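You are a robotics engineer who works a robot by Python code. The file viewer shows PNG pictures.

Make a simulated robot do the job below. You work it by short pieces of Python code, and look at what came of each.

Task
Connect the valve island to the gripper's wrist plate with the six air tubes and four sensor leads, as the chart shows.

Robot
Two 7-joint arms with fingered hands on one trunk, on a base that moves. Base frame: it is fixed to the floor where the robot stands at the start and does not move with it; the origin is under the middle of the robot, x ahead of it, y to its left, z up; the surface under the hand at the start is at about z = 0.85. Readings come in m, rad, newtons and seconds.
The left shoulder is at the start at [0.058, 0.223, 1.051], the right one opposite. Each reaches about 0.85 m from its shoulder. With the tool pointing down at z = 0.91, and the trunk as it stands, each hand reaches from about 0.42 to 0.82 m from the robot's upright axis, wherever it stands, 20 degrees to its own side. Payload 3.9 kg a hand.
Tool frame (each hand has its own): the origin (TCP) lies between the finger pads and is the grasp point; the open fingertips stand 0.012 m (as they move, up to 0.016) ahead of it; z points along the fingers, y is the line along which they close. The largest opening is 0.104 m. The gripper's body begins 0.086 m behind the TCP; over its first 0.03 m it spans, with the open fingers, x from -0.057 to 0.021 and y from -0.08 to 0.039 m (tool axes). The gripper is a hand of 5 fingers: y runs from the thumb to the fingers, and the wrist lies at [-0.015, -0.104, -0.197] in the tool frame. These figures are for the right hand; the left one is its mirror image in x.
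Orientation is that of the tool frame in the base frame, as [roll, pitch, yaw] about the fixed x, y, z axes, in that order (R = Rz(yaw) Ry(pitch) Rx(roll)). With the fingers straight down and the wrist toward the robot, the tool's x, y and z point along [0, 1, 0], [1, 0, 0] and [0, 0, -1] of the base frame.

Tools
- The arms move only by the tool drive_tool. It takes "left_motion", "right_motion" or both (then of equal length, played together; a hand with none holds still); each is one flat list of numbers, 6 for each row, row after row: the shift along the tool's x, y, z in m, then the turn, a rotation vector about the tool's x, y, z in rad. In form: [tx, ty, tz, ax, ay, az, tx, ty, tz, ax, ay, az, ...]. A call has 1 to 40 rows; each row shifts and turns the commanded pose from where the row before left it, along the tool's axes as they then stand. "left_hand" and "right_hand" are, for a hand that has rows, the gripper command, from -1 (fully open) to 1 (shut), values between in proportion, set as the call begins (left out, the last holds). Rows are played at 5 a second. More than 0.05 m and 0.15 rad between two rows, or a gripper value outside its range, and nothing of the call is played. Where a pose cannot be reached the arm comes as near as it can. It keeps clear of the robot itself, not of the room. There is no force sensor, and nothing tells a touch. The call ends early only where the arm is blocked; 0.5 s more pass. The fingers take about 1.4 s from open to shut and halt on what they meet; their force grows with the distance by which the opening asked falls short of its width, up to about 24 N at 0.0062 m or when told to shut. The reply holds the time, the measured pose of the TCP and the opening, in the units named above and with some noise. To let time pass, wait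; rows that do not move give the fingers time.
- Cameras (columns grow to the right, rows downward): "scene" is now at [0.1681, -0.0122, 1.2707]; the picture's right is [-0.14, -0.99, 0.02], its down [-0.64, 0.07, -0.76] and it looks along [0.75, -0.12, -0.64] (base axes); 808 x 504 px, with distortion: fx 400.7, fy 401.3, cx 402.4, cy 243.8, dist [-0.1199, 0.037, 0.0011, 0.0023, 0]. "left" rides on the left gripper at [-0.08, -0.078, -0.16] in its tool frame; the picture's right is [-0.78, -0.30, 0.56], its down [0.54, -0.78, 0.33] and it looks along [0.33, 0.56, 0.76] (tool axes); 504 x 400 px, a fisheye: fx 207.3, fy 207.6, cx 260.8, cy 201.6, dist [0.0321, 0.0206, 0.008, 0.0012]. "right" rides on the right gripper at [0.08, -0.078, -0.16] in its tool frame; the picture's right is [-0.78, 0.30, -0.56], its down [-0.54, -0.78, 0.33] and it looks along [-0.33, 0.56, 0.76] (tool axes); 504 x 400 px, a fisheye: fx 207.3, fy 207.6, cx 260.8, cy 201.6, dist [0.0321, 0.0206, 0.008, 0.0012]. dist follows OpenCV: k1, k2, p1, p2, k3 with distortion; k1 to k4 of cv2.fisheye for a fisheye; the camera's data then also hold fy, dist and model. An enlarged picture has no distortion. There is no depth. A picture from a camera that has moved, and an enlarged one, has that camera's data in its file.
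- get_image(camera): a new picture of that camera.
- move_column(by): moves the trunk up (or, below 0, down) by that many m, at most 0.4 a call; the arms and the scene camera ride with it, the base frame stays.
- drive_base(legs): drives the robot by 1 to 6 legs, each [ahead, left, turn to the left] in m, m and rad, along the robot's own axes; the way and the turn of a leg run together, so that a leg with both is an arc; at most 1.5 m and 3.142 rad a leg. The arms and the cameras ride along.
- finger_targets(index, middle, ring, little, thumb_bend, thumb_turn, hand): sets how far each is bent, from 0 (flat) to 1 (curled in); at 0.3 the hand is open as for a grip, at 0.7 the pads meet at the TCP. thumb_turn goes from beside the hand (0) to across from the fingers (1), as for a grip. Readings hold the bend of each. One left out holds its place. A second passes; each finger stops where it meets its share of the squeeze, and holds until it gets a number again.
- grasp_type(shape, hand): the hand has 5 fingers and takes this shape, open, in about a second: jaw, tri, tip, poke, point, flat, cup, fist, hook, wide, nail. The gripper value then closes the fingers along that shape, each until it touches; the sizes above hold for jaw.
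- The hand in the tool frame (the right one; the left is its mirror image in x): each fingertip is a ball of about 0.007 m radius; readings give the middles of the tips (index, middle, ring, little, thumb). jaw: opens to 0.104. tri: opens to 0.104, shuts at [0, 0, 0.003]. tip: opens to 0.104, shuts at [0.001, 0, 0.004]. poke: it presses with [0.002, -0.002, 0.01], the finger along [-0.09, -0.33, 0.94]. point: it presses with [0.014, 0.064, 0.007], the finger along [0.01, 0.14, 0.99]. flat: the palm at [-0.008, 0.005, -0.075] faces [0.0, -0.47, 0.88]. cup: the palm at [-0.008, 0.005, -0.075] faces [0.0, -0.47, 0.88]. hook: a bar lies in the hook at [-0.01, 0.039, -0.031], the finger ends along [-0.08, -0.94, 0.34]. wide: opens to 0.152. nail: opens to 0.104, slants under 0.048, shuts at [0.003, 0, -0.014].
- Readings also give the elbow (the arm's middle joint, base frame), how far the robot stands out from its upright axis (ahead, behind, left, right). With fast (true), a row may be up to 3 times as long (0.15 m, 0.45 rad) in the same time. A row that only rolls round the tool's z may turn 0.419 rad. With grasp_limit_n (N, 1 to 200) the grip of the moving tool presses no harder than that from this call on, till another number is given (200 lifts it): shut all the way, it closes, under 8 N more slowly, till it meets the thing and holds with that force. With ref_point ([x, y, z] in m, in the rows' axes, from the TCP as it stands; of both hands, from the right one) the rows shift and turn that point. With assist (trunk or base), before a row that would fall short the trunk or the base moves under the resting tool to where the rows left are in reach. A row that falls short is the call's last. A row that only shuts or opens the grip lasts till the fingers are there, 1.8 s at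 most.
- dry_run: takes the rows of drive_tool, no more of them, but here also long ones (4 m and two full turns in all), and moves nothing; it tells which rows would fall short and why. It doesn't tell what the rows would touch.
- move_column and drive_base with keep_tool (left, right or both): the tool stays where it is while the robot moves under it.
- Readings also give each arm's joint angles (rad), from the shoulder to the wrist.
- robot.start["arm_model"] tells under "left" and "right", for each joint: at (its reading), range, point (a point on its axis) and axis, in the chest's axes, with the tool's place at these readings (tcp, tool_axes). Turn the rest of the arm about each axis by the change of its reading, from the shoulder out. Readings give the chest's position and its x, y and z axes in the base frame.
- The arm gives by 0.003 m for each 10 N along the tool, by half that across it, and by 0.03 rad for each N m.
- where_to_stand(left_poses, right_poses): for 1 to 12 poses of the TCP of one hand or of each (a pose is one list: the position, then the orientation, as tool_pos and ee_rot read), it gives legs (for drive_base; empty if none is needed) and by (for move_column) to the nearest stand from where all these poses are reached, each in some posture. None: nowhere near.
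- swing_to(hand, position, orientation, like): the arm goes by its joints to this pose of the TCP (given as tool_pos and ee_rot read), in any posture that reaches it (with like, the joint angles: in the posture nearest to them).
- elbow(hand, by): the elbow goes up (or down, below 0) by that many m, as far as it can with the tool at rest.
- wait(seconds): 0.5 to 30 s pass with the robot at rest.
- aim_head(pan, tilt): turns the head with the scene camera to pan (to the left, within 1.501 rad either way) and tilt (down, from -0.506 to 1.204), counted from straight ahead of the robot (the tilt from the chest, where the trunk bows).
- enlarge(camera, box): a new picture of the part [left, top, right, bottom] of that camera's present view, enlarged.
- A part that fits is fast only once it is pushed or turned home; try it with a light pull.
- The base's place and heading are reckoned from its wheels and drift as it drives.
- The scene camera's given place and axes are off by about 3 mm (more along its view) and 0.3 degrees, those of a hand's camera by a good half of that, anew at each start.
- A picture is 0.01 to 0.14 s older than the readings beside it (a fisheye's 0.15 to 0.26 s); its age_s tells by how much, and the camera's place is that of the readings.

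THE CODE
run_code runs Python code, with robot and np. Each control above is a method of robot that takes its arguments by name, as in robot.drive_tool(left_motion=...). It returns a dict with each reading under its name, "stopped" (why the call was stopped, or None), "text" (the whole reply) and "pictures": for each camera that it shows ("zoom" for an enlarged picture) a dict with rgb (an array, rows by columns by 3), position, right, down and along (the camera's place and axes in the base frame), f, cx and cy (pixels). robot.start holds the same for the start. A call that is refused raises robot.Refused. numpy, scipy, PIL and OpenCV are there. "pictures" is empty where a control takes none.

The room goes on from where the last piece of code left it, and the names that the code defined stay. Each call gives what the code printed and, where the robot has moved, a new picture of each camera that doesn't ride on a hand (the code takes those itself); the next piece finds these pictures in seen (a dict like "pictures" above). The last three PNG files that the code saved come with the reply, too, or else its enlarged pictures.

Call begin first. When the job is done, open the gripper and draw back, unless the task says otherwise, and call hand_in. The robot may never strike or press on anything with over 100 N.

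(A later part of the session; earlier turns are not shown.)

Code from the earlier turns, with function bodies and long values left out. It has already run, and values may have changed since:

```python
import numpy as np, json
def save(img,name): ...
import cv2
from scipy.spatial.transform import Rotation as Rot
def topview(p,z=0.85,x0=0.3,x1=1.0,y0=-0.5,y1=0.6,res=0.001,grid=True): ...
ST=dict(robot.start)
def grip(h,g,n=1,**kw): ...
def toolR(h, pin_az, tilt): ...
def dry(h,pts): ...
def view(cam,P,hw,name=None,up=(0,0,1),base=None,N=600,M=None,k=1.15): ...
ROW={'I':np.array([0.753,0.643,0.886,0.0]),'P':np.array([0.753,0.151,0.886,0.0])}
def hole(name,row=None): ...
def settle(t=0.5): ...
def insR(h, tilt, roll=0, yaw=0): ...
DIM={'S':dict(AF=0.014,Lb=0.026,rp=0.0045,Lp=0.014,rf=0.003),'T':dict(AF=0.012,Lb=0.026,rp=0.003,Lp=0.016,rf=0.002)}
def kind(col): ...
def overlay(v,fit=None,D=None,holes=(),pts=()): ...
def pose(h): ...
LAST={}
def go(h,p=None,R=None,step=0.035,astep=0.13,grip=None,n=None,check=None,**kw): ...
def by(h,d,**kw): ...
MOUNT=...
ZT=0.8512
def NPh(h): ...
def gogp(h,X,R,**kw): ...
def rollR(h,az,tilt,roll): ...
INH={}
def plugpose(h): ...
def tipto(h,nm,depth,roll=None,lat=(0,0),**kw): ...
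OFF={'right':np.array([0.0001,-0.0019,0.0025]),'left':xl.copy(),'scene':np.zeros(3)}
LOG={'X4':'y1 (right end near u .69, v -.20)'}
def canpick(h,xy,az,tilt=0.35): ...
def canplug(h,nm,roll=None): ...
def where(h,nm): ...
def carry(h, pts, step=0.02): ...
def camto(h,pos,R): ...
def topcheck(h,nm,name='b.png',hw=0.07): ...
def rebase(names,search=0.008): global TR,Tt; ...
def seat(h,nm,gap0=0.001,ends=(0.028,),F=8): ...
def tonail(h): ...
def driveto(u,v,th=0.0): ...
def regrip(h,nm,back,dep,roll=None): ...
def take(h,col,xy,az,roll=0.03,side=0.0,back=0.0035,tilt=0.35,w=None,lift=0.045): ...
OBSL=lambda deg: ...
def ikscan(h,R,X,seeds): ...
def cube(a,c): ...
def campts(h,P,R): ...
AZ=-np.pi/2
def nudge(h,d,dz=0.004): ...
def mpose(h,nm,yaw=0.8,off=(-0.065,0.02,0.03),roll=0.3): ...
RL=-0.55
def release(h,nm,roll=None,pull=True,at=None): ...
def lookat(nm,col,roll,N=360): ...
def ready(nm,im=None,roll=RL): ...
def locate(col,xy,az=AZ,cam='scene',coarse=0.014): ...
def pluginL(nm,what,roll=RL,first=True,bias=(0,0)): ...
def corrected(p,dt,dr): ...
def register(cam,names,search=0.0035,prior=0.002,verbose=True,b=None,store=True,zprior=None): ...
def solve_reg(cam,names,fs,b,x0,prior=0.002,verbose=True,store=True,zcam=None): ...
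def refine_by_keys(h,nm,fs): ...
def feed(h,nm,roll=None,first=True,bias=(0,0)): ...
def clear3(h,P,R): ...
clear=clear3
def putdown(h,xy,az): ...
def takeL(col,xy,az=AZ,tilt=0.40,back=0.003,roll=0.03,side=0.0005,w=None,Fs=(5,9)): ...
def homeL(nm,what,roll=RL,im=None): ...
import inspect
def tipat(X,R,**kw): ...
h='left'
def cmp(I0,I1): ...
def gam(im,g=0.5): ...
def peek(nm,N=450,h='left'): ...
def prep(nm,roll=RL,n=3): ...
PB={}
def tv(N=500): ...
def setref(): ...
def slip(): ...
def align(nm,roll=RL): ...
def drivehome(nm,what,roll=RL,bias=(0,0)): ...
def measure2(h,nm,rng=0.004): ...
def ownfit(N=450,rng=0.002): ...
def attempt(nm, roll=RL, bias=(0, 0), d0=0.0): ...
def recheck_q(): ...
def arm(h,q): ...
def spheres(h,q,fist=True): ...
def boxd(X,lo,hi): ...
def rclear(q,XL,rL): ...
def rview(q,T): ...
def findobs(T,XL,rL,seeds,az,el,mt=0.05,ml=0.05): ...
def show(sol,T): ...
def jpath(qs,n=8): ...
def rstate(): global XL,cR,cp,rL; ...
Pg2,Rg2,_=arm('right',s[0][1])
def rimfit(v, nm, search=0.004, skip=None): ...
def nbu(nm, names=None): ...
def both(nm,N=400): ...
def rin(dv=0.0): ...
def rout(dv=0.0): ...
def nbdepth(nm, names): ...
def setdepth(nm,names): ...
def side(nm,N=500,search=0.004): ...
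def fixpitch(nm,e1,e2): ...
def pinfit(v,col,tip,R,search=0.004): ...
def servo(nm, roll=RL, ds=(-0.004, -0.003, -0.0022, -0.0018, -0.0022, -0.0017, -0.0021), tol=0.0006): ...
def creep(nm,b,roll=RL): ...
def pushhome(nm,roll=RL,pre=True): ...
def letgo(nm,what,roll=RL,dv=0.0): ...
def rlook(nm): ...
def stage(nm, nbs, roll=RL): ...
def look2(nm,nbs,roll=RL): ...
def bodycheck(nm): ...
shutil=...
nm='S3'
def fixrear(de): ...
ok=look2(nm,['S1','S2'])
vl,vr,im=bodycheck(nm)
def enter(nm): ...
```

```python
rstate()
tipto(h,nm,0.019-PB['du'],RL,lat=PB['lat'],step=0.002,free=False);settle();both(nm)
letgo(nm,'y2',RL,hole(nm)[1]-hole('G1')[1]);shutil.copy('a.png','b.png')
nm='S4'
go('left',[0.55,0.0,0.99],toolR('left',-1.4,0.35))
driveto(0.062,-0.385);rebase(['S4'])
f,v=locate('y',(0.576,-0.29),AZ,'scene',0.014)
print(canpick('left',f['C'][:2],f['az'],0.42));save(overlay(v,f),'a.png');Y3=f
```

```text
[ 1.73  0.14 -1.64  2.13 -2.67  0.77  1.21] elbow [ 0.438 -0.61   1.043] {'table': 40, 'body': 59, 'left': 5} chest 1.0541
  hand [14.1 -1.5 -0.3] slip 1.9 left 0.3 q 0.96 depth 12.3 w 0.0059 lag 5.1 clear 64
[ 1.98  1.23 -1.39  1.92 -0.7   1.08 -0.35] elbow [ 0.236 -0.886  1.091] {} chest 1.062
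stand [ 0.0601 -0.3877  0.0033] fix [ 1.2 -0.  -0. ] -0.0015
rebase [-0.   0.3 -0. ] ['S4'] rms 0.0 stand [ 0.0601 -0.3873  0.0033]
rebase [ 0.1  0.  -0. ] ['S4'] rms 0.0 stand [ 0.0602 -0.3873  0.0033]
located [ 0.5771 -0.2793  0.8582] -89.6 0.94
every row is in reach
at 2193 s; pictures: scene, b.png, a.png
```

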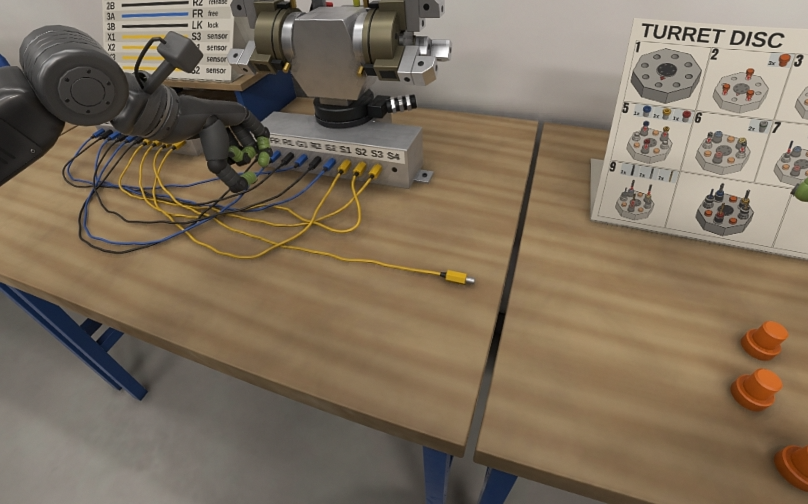

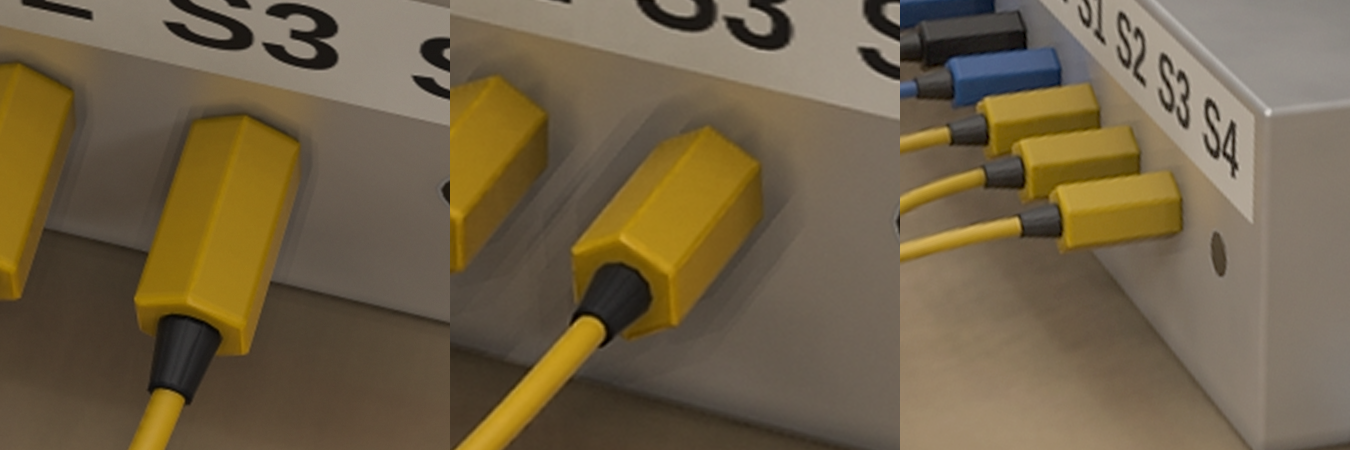

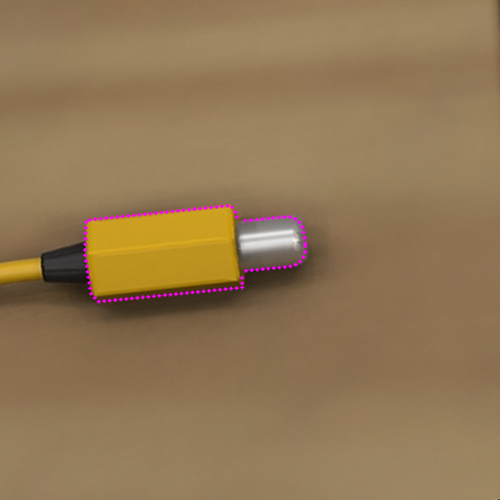

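```python
def rlook(nm):
    dv=hole(nm)[1]-hole('G1')[1];dz=-np.clip((INH['left'][1][2,0]-0.18)*0.17,0.017,0.035)
    go('right',Pg2+[0,dv,dz],Rg2,step=0.012);settle();return dv
ok,im=takeL('y',Y3['C'][:2],Y3['az'],back=0.005,side=0.0,tilt=0.42)
print(ok,ST['left_grip_width']);save(im,'a.png');rstate()
if ok and carry('left',[(0.61,-0.25,0.92,-1.1),(0.64,-0.18,0.92,-0.7)],step=0.015):
    print(ST['left_grip_width']);ready(nm,im,RL);shutil.copy('a.png','c.png')
    if canplug(h,nm,RL).startswith('every'):
        ok=stage(nm,['S2','S3']);print(ok)
        vl,vr,im=bodycheck(nm);save(im,'a.png')
```

```text
hover [ 0.576  -0.2831  0.8582] [-87.2   0.1  -0.1] 0.69 w 0.022
located [ 0.5765 -0.2829  0.8582] -88.3 0.85
down [ 0.5766 -0.2797  0.8582] [-88.   0.   0.] 0.91 [ 0.0005 -0.0015  0.0019] [-0.0023, 0.0176, -0.0143] [-0.0024, -0.0186, -0.015]
pinch [0.0097, 0.0097, 0.0097] [-0.0027, 0.0114, -0.0123] [-0.0022, -0.0143, -0.0149]
True 0.0097
[ 2.    1.22 -1.36  1.92 -0.7   1.1  -0.33] elbow [ 0.245 -0.909  1.085] {} chest 1.0545
0.0097
{'hub': 159, 'flange': 228, 'jaw': 101, 'gland': 175, 'plate': 183} every row is in reach
reg left [-0.4  1.5 -2.2] change [-0.2  0.2 -0. ] turn [ 0.  0. -0.] 1 of 1 mrad 0.0 
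reg scene [ 0.2  0.1 -1.8] change [-0.   0.1  0. ] turn [ 0.  0. -0.] 1 of 1 mrad 0.0 
offs {'left': array([-0.4,  1.5, -2.2]), 'scene': array([ 0.2,  0.1, -1.8])}
resid [0.0001 0.0001] in hand [-0.0052 -0.0022 -0.0095] was [-0.005  -0.0016 -0.0088] turn [ 0.7 11.9 -1.7] [0.83, 0.46, 0.65]
every row is in reach
[({'hub': 204, 'flange': 231, 'jaw': 92, 'gland': 136, 'plate': 134}, array([-0.301, -0.267])), ({'hub': 203, 'flange': 229, 'jaw': 91, 'gland': 135, 'plate': 134}, array([-0.301, -0.267]))]
[ 1.67  0.15 -1.61  2.15 -2.67  0.8   1.17] elbow [ 0.443 -0.636  1.03 ] {'table': 39, 'body': 61, 'left': 42} chest 1.057
reg left [-2.8  2.1 -2. ] change [-2.4  0.7  0.2] turn [-0. -0.  0.] 1 of 1 mrad 0.03 
recheck tip mm [-0.3  0.7  1.3] axis deg [-0.1  1.   1.6] 0.72 w 0.0094
  key [-1.4  0.3  0.2  0.5 -3.7 -6.7] 414 0.09
  key [-0.8  0.6  1.1 -4.3 -5.2 -6.7] 316 0.09
  by keys -> [-3.   1.4 -1.6]
reg left [-2.7  1.4 -1.5] change [0.3 0.  0.1] turn [ 0.  0. -0.] 1 of 1 mrad 0.0 
  key [-1.4 -0.3  0.2 -2.  -5.  -5.3] 399 0.09
  key [-1.5  0.5  1.3 -7.6 -6.3 -5.5] 334 0.03
  by keys -> [-2.7  1.2 -1.3]
recheck tip mm [-0.5 -0.1  0. ] axis deg [ 0. -0. -0.] 0.81 w 0.0094
recheck tip mm [-0.1 -0.4 -0.5] axis deg [-0.  -0.5 -0.8] 0.77 w 0.0089
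vo [ 0.  -0.5  0.2 -0.   1.  -1.1] 198 sd [0.24 0.1 ] edge -2.1 (0.13)
  rears (back, right, score) [[0.5, 0.0, 0.82], [0.2, 0.3, 0.88]]
  left says [-7.7 -1.2  0. ] right says [-7.7 -0.9  0.3] rim 0.73 pin 0.89
w 0.0089
True
at 2233 s; pictures: scene, c.png, b.png, a.png
```

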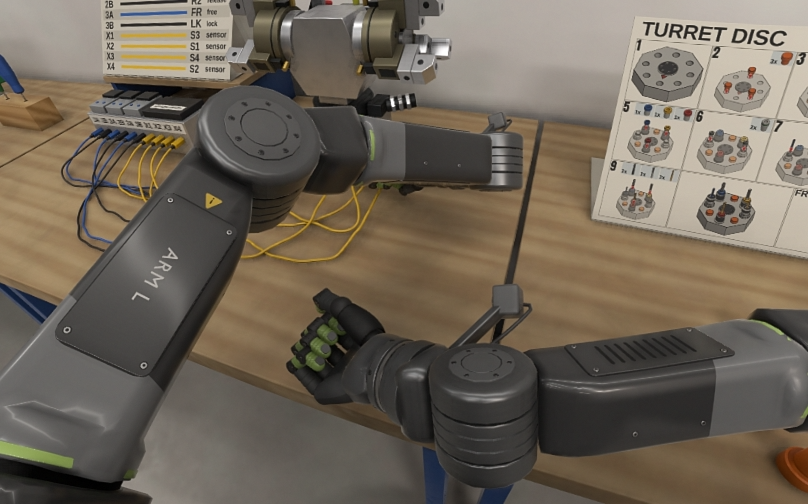

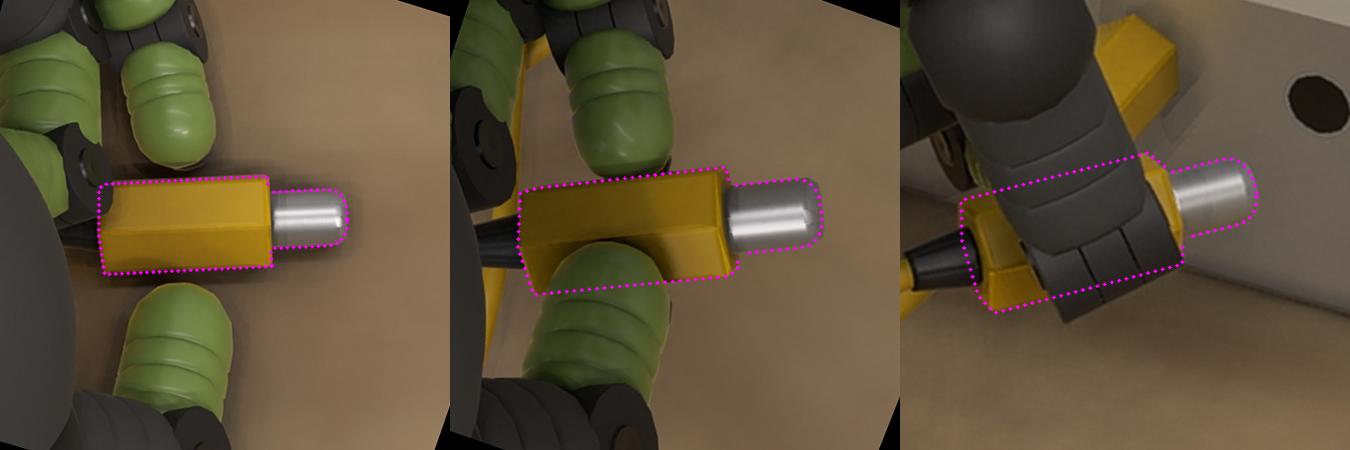

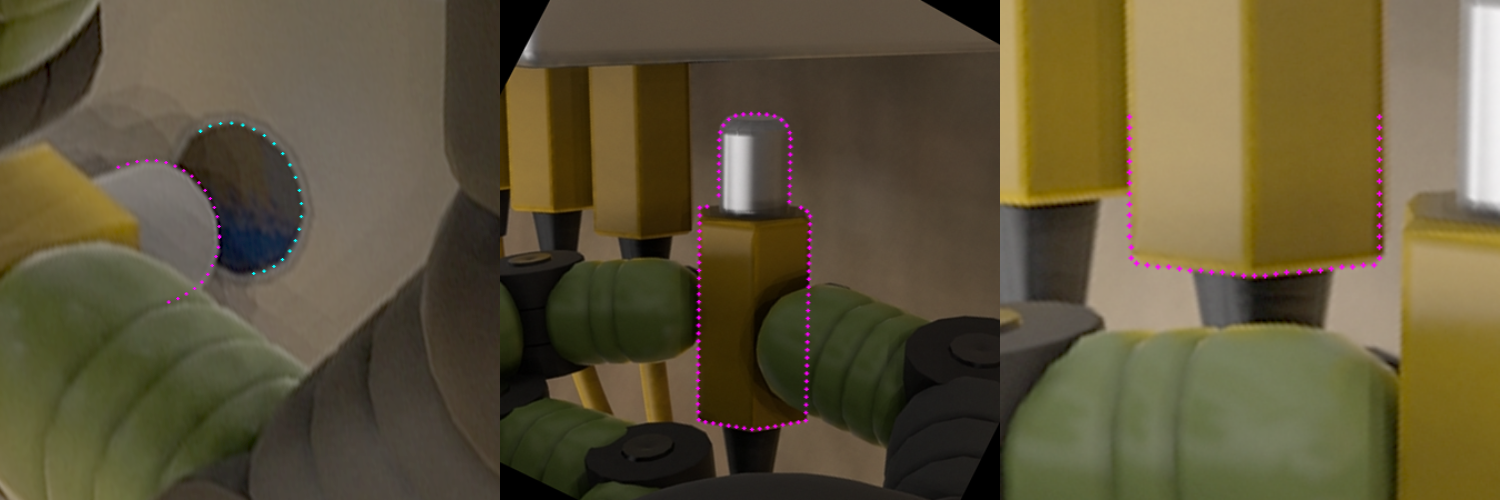

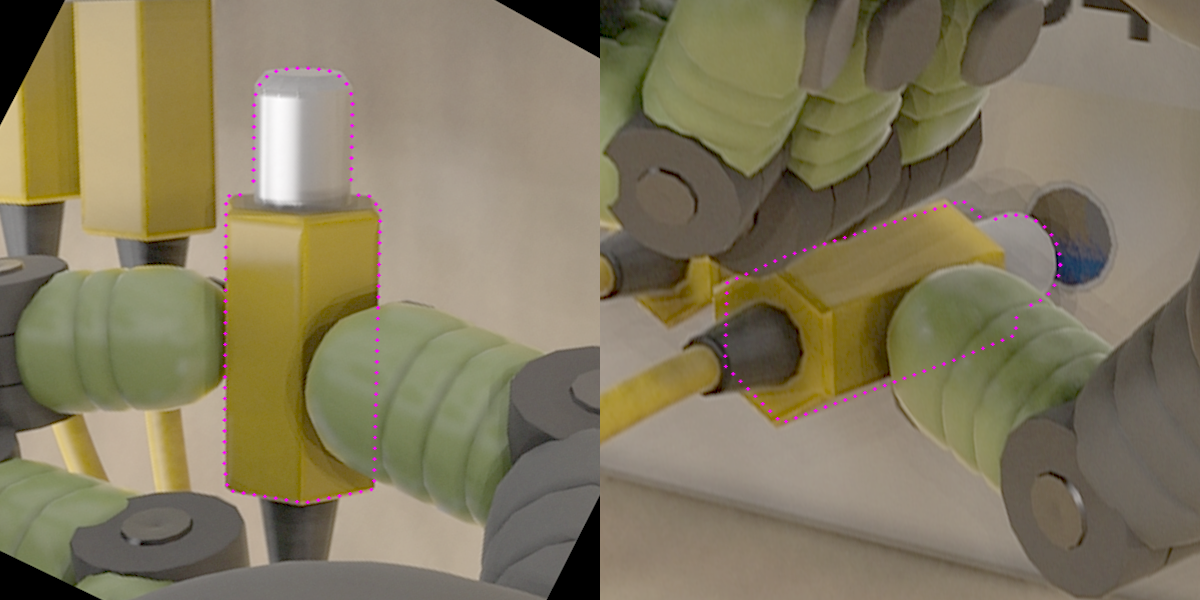

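```python
enter(nm);rstate()
```

```text
left says [-7.7 -1.2 -0. ] right says [-7.7 -0.9  0.3] rim 0.66 pin 0.88
  left says [-4.5 -0.7 -0.2] right says [-4.5 -1.2  0.6] rim 0.67 pin 0.91
  left says [-2.5 -1.7  0.1] right says [-2.5 -1.4  0.3] rim 0.74 pin 0.92
  left says [-2.6 -1.2 -0.5] right says [-2.6 -1.4  0.2] rim 0.64 pin 0.91
  left says [-2.   1.2 -1. ] right says [-2.  -0.4 -0.6] rim 0.74 pin 0.92
  left says [-1.9  0.2 -0.9] right says [-1.9 -0.4 -0.2] rim 0.66 pin 0.92
[ 0.0008 -0.0006]
  left says [ 0.7  1.5 -0.8] right says [ 0.7  0.7 -0.3] rim 0.74 pin 0.93
  cmd 0.0 hand [ 0.7  1.5 -0.8] slip 0.0 left 0.0 q 1.00 w 0.0088
  cmd 1.8 hand [ 1.3 -0.4 -0.2] slip 0.1 left -0.1 q 0.99 w 0.0086
  cmd 3.5 hand [2.2 0.3 0. ] slip 0.1 left 0.0 q 0.99 w 0.0086
  cmd 5.5 hand [ 3.2  1.4 -0.8] slip 0.3 left -0.2 q 0.96 w 0.0088
  cmd 8.0 hand [ 6.1  1.5 -1.9] slip 0.8 left -1.5 q 0.83 w 0.008
  cmd 9.0 hand [ 6.3  1.4 -1.8] slip 0.8 left -1.5 q 0.83 w 0.008
True
depth 0.0054710823985945675
  hand [ 8.6  0.8 -1.1] slip 1.4 left -1.1 q 0.83 depth 7.3 w 0.0072 lag 4.1 clear 93
  hand [12.   0.5 -0.3] slip 1.6 left -1.0 q 0.84 depth 10.5 w 0.0065 lag 3.6 clear 92
  hand [13.3  0.9 -0.5] slip 1.7 left -0.9 q 0.84 depth 11.7 w 0.0065 lag 4.3 clear 92
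!! off left [-0.006 -0.001  0.002] [0.0011 0.0013 0.0038]
  hand [14.1 -0.2  0.2] slip 2.1 left -0.3 q 0.93 depth 12.0 w 0.006 lag 5.0 clear 93
0.012384300062582997
[ 1.64  0.16 -1.64  2.14 -2.72  0.79  1.17] elbow [ 0.44  -0.638  1.019] {'table': 24, 'body': 62, 'left': 30} chest 1.0581
at 2251 s; pictures: scene, b.png, a.png
```

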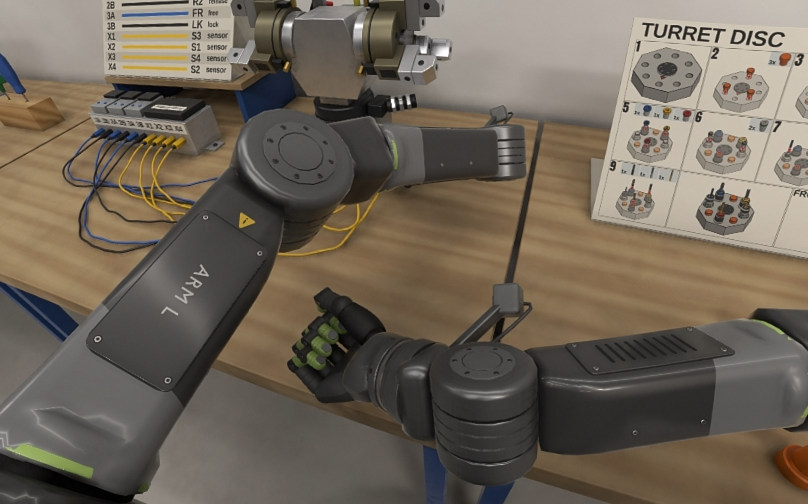

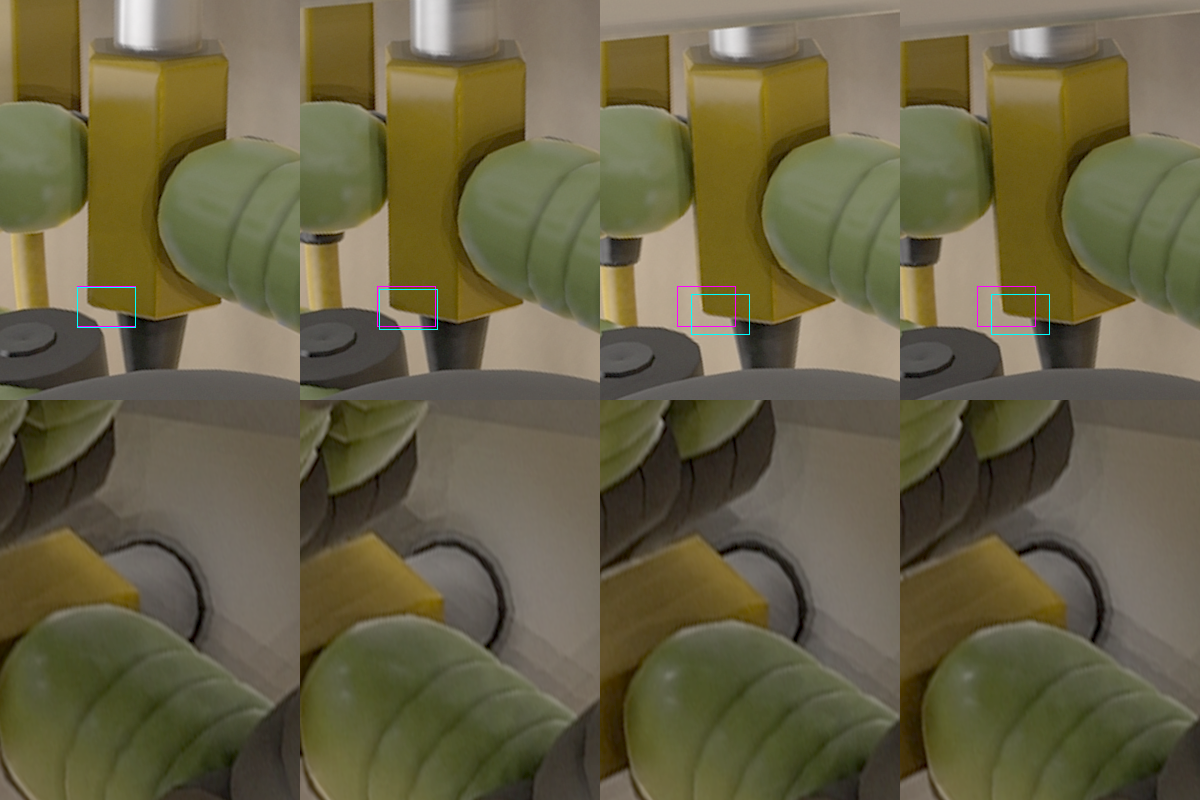

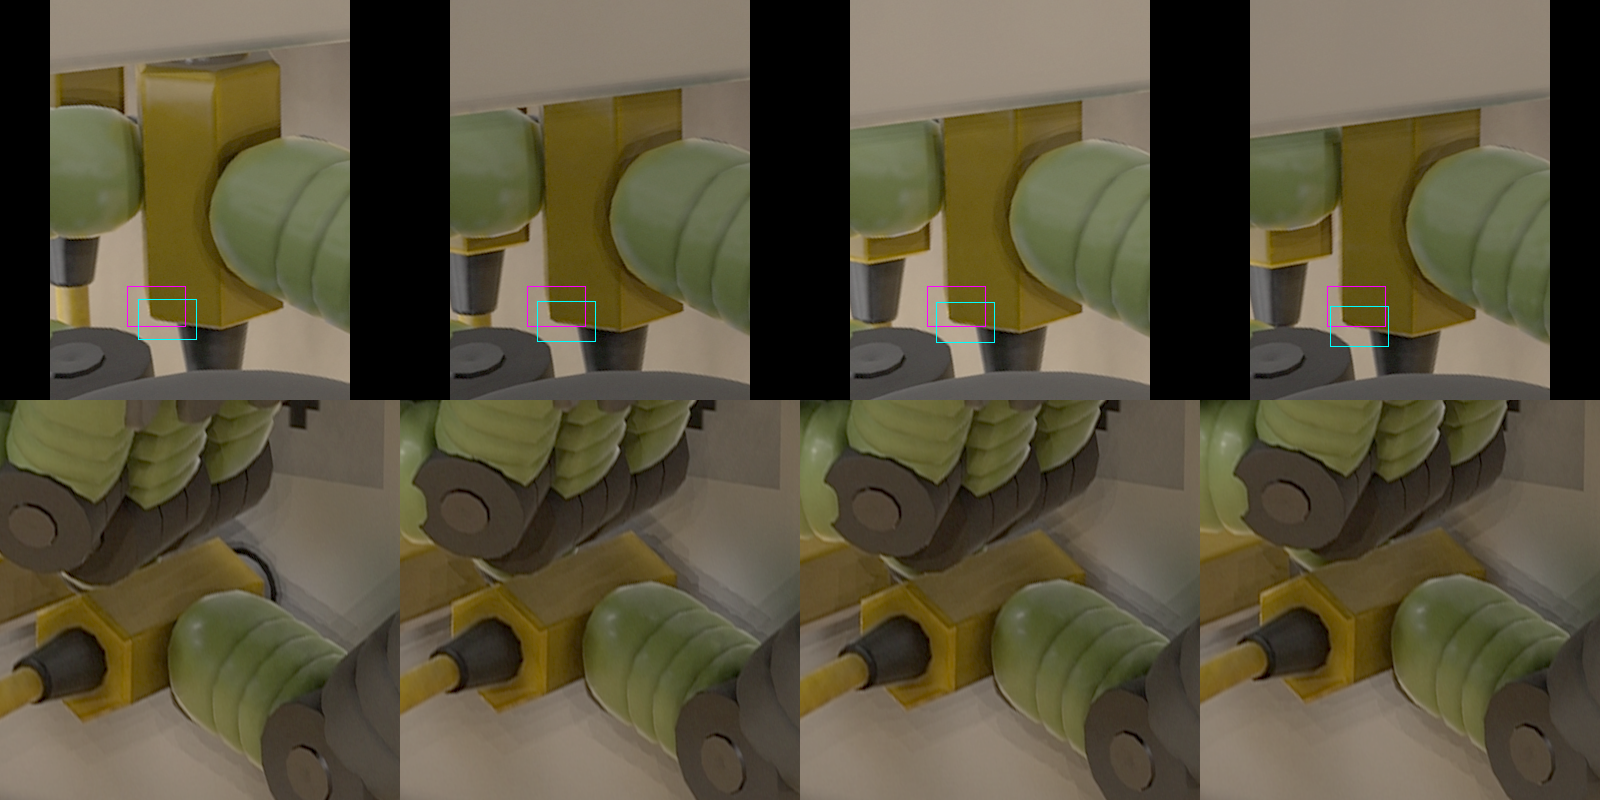

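```python
def lookat(nm,col,roll,N=360): return np.hstack([view(c,hole(nm)-[0.012,0,0]-OFF[c],0.028,N=N)['rgb'] for c in('left','scene')])
letgo(nm,'y3',RL,hole(nm)[1]-hole('G1')[1]);print(LOG.keys())
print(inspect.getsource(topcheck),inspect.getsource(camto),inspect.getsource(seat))
```

```text
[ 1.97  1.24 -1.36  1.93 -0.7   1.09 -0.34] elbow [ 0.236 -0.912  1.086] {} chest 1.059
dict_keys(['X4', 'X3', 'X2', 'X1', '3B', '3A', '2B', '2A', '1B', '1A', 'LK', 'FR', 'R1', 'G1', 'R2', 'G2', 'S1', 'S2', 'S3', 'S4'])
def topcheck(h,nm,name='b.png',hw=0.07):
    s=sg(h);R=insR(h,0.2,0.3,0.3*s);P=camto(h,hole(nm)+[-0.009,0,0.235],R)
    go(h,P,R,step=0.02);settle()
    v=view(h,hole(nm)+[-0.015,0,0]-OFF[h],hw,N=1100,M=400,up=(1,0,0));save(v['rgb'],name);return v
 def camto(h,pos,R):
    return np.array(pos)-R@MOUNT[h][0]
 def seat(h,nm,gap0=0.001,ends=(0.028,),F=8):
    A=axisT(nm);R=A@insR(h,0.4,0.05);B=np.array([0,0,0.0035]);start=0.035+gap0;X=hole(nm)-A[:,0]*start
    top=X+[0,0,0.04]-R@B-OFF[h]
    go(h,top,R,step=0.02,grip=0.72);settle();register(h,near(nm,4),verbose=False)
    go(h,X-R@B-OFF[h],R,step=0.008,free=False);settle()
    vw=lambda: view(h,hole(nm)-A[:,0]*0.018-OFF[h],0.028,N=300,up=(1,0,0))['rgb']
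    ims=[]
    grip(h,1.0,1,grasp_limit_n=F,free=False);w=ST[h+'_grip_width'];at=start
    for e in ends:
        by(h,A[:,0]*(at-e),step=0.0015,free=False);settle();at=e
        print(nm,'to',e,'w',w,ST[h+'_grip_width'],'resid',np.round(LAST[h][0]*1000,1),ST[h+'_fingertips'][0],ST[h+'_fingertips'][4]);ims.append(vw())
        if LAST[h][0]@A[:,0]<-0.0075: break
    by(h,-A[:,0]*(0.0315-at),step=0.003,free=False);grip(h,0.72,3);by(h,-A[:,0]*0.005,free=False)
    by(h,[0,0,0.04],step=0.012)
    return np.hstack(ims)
at 2270 s; pictures: scene, a.png
```

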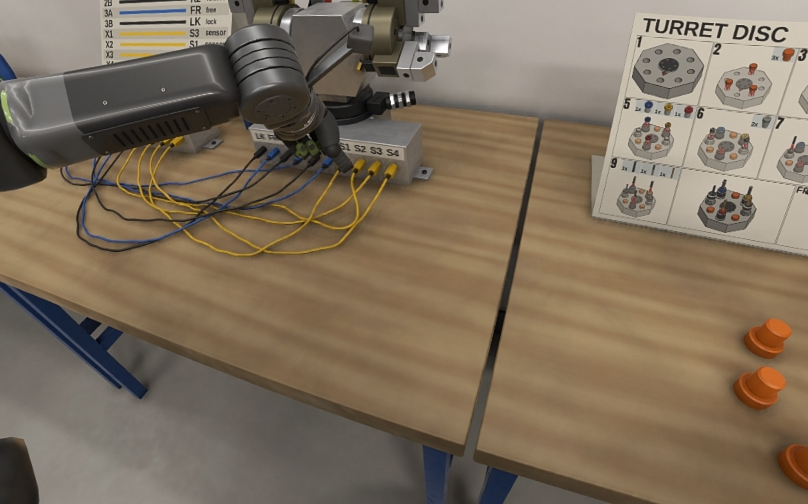

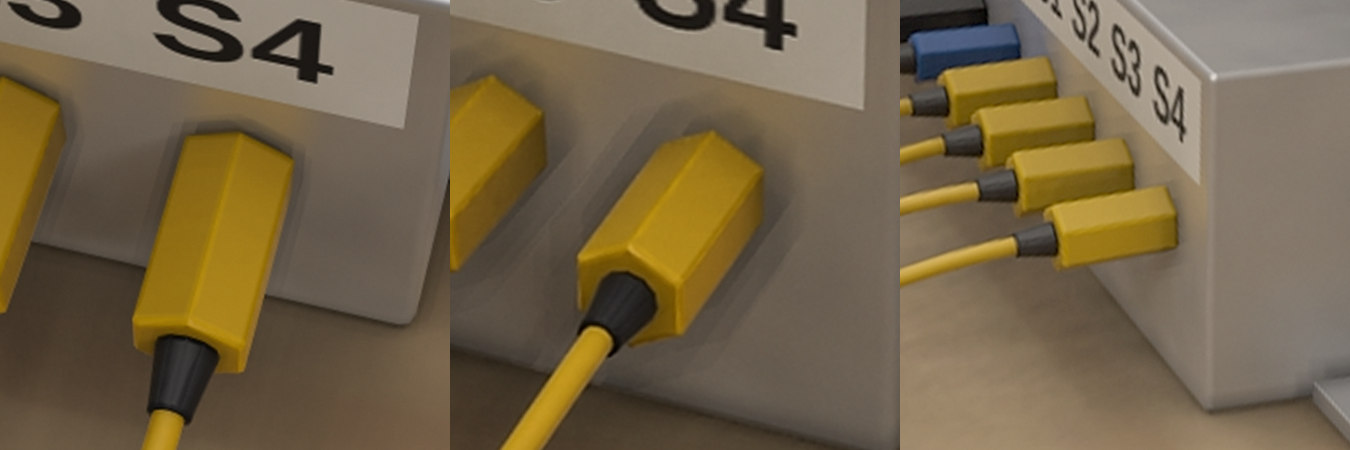

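```python
go('left',[0.58,0.0,0.99],insR('left',0.3,0.2,-0.6))
driveto(0.058,-0.24)
R=insR('left',0.15,0.3,-0.3);P=camto('left',[ROW['P'][0]-0.004,0.012,1.125],R)
print(P,clear('left',P,R),dry('left',[(P,R)]).split('\n')[0])
if min(clear('left',P,R)[0].values())>15:
    go('left',P+[-0.04,0,0],R,step=0.02);go('left',P,R,step=0.01);settle()
ims=[view('left',hole(n)+[-0.012,0,0]-OFF['left'],0.05,N=1000,M=500,up=(1,0,0))['rgb'] for n in('FR','R2','S3')]
save(np.vstack([gam(i,0.75) for i in ims]),'a.png')
```

```text
stand [ 0.0553 -0.2358  0.0023] fix [ 3.1 -1.7  0. ] 0.0005
[0.7094 0.0513 0.9394] ({'hub': 41, 'flange': 164, 'jaw': 89, 'gland': 160, 'plate': 192}, array([-0.013,  0.028])) every row is in reach
at 2278 s; pictures: scene, a.png
```

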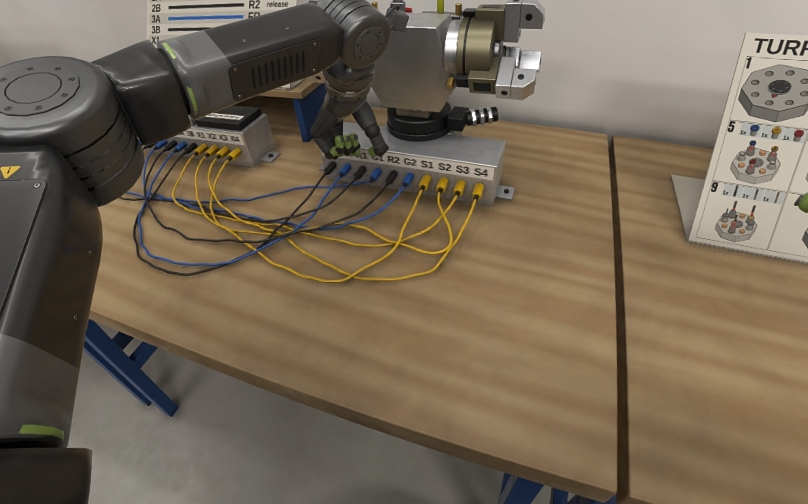

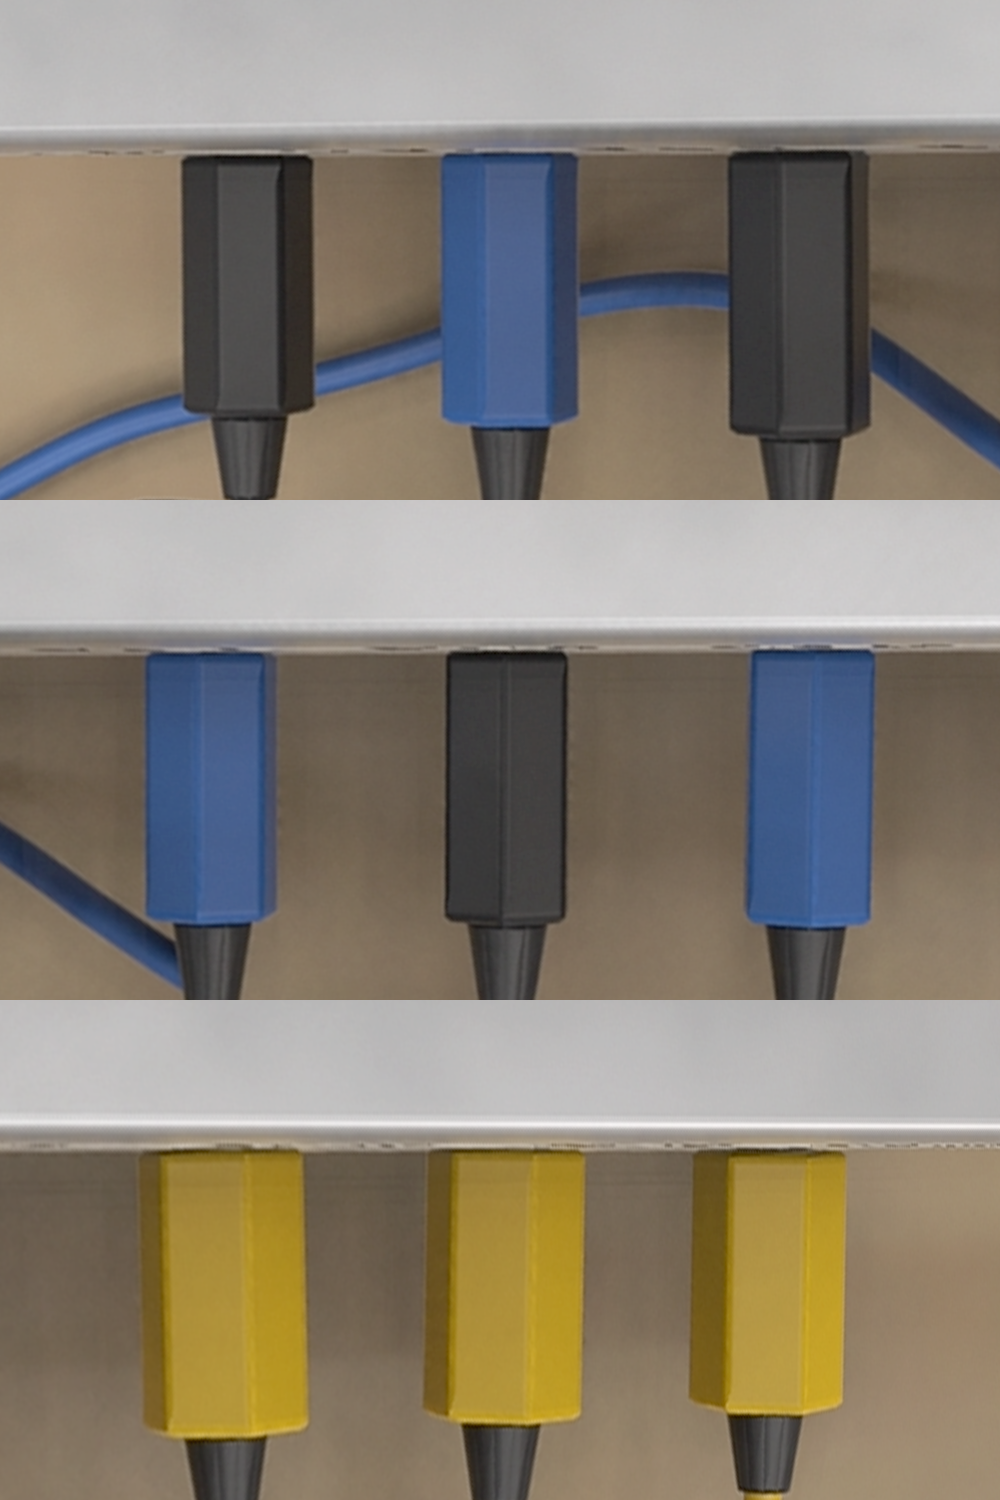

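```python
save(gam(view('left',hole('S1')+[-0.012,0,0]-OFF['left'],0.05,N=1000,M=450,up=(1,0,0))['rgb'],0.75),'a.png')
go('left',P+[-0.09,0.0,0.0],R,step=0.02)
go('left',[0.50,0.25,1.02],toolR('left',-1.3,0.2));settle()
v=view('left',[0.67,0.17,ZT],0.15,N=1000,up=(1,0,0))
save(topview(v,z=ZT+0.003,x0=0.55,x1=0.79,y0=0.0,y1=0.34,res=0.0003),'b.png')
```

```text
at 2283 s; pictures: scene, a.png, b.png
```

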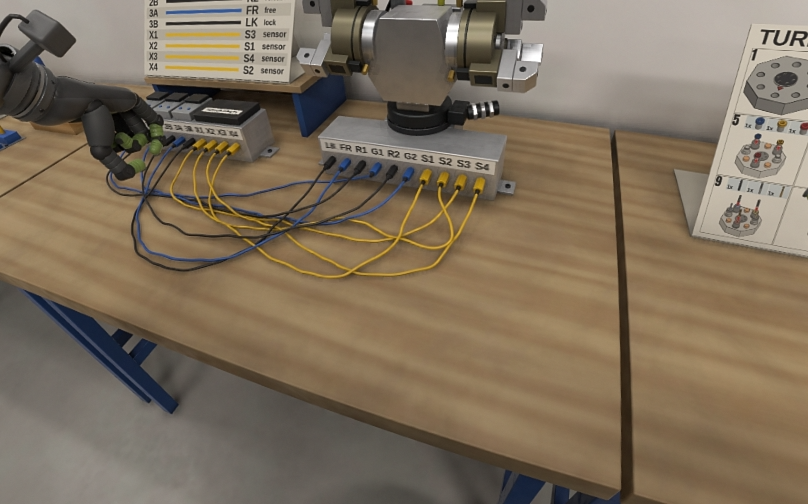

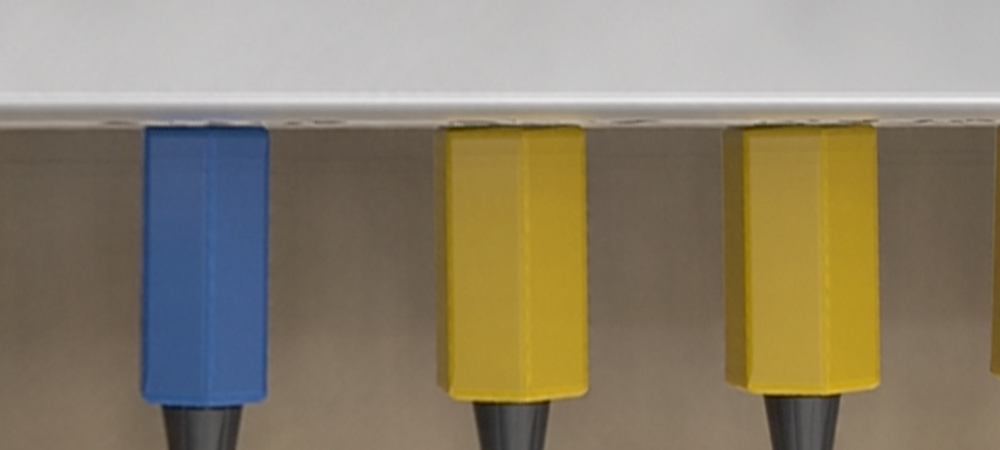

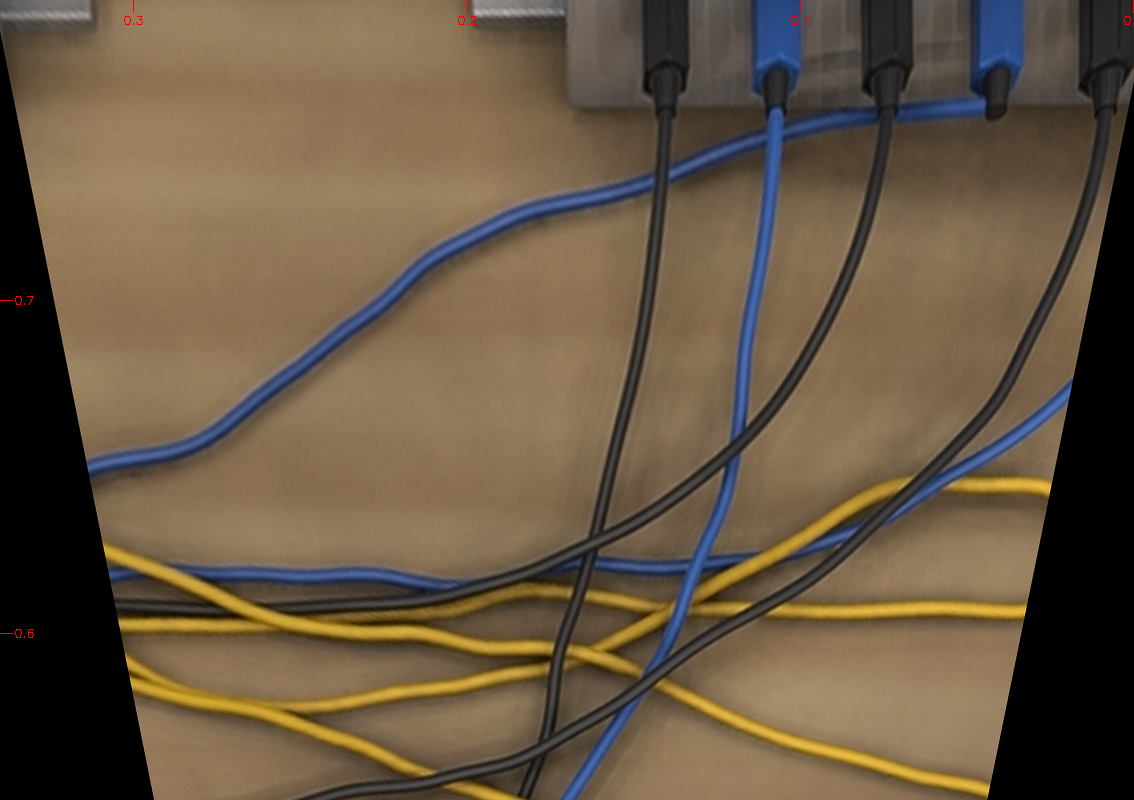

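```python
az=np.radians(-55);Rb=rollR('left',az,0.2,0.04);Xb=np.array([0.7125,0.2125,ZT+0.008])
print(canpick('left',Xb[:2],az,0.2))
go('left',Xb+[-0.01,0.01,0.06]-Rb@NPh(h),Rb,grip=1-0.014/0.052);gogp(h,Xb+[0,0,0.014],Rb,step=0.012);settle()
v=view('left',Xb-[0,0,0.006],0.03,N=500,up=(1,0,0));t=topview(v,z=ZT+0.0023,x0=Xb[0]-0.025,x1=Xb[0]+0.025,y0=Xb[1]-0.025,y1=Xb[1]+0.025,res=0.0001,grid=False)
cv2.drawMarker(t,(250,250),(255,0,0),cv2.MARKER_CROSS,20,1)
save(np.hstack([t,view('scene',Xb+[0,0,0.01],0.06,N=t.shape[0])['rgb']]),'a.png')
```

```text
every row is in reach
at 2287 s; pictures: scene, a.png
```

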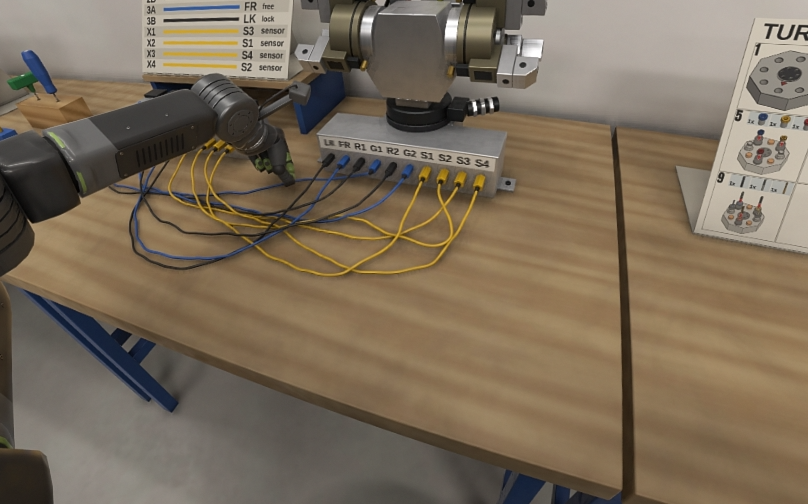

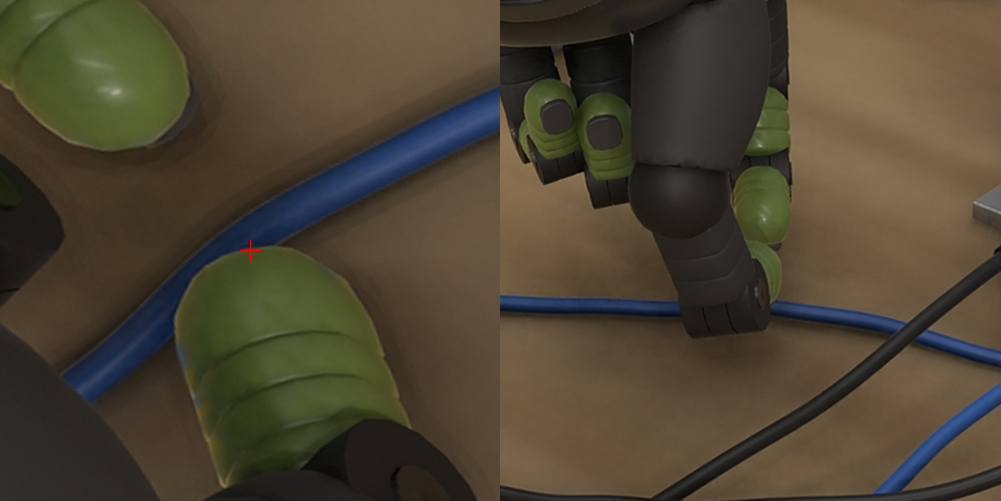

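```python
gogp(h,Xb+[0.001,0.001,-0.0005],Rb,step=0.004,free=False);settle();print(LAST[h][0])
grip(h,0.97,5,grasp_limit_n=4,free=False);settle();print(ST['left_grip_width'],ST['left_fingertips'][0],ST['left_fingertips'][4])
a=view('left',Xb,0.03,N=450,up=(1,0,0))['rgb']
by(h,[-0.008,-0.002,0.006],step=0.003,free=False);settle();print(ST['left_grip_width'])
save(np.hstack([gam(a,0.7),gam(view('left',Xb,0.03,N=450,up=(1,0,0))['rgb'],0.7),view('scene',Xb+[0,0,0.005],0.06,N=450)['rgb']]),'a.png')
```

```text
[ 0.0005 -0.0001  0.0019]
0.0 [-0.0032, 0.0045, -0.0117] [-0.0015, -0.0078, -0.0142]
0.0
at 2293 s; pictures: scene, a.png
```

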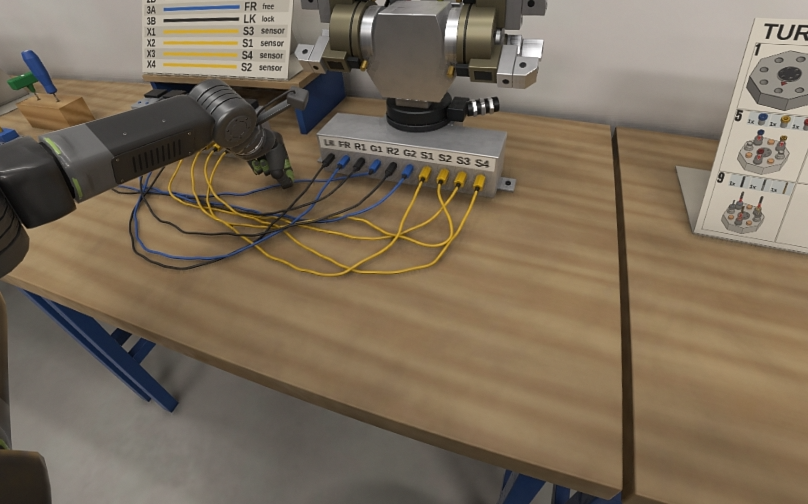

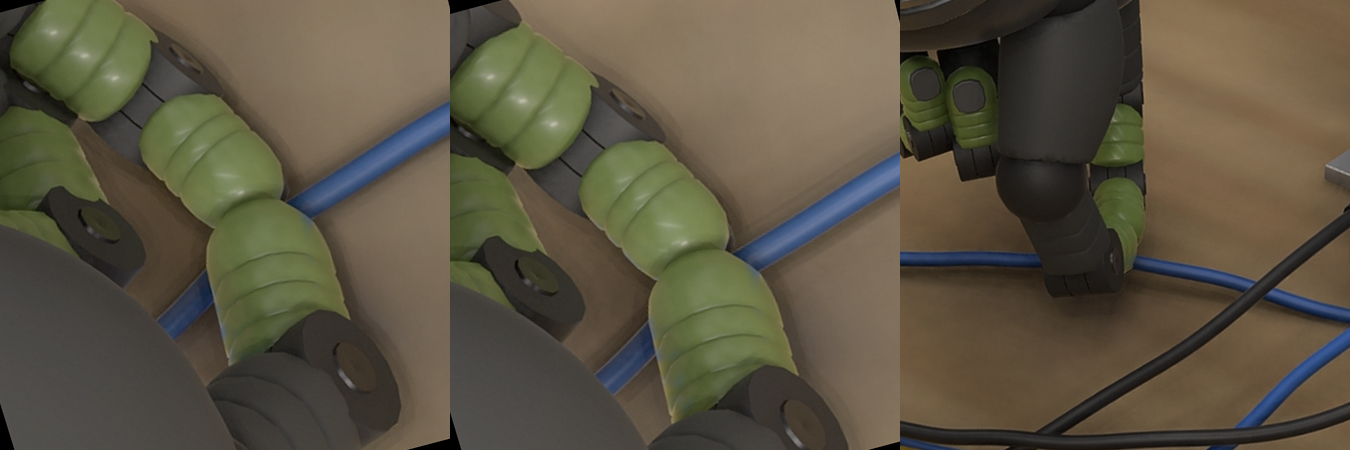

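```python
ims=[]
for X_,a_ in(([0.68,0.212,ZT+0.016],-58),([0.655,0.208,ZT+0.02],-62),([0.635,0.202,ZT+0.022],-65)):
    gogp(h,np.array(X_),rollR('left',np.radians(a_),0.15,0.06),step=0.005,astep=0.04,free=False);settle();print(LAST[h][0],ST['left_grip_width'])
    ims.append(view('scene',[0.69,0.125,0.87],0.10,N=520)['rgb'])
save(np.hstack(ims),'a.png')
```

```text
[ 0.0008 -0.0003  0.0018] 0.0
[ 0.0015  0.0003 -0.0004] 0.0
[0.0015 0.     0.0021] 0.0
at 2299 s; pictures: scene, a.png
```

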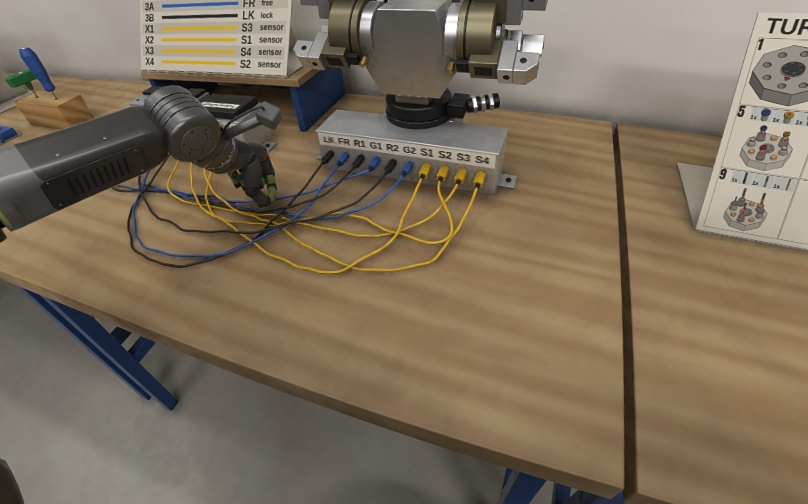

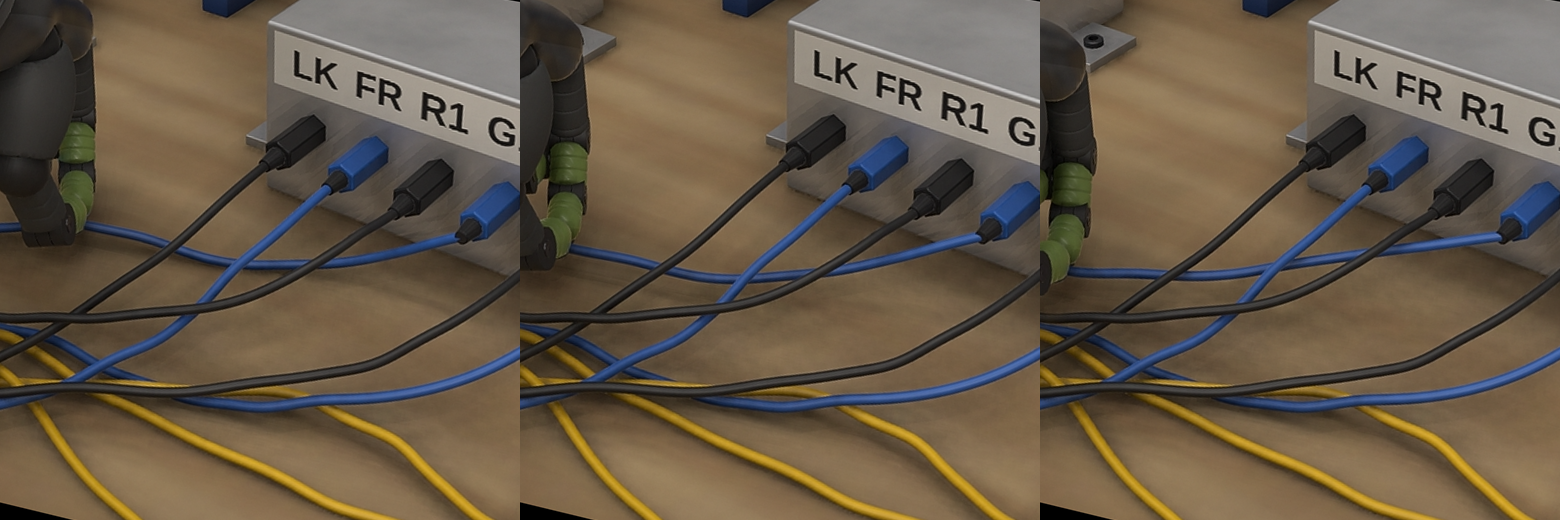

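```python
ims=[]
gogp(h,np.array([0.636,0.19,ZT+0.019]),rollR('left',np.radians(-88),0.15,0.08),step=0.005,astep=0.04,free=False);settle()
ims.append(view('scene',[0.69,0.125,0.87],0.10,N=520)['rgb'])
by(h,[0,0,-0.004],free=False);grip(h,0.72,4);settle();by(h,[0,0,0.03],step=0.008);settle()
ims.append(view('scene',[0.69,0.125,0.87],0.10,N=520)['rgb'])
by(h,[0,0,0.04],step=0.015);settle()
ims.append(view('left',hole('G1')+[-0.05,0.03,-0.01],0.06,N=520,up=(1,0,0))['rgb'])
save(np.hstack(ims),'a.png')
```

```text
at 2308 s; pictures: scene, a.png
```

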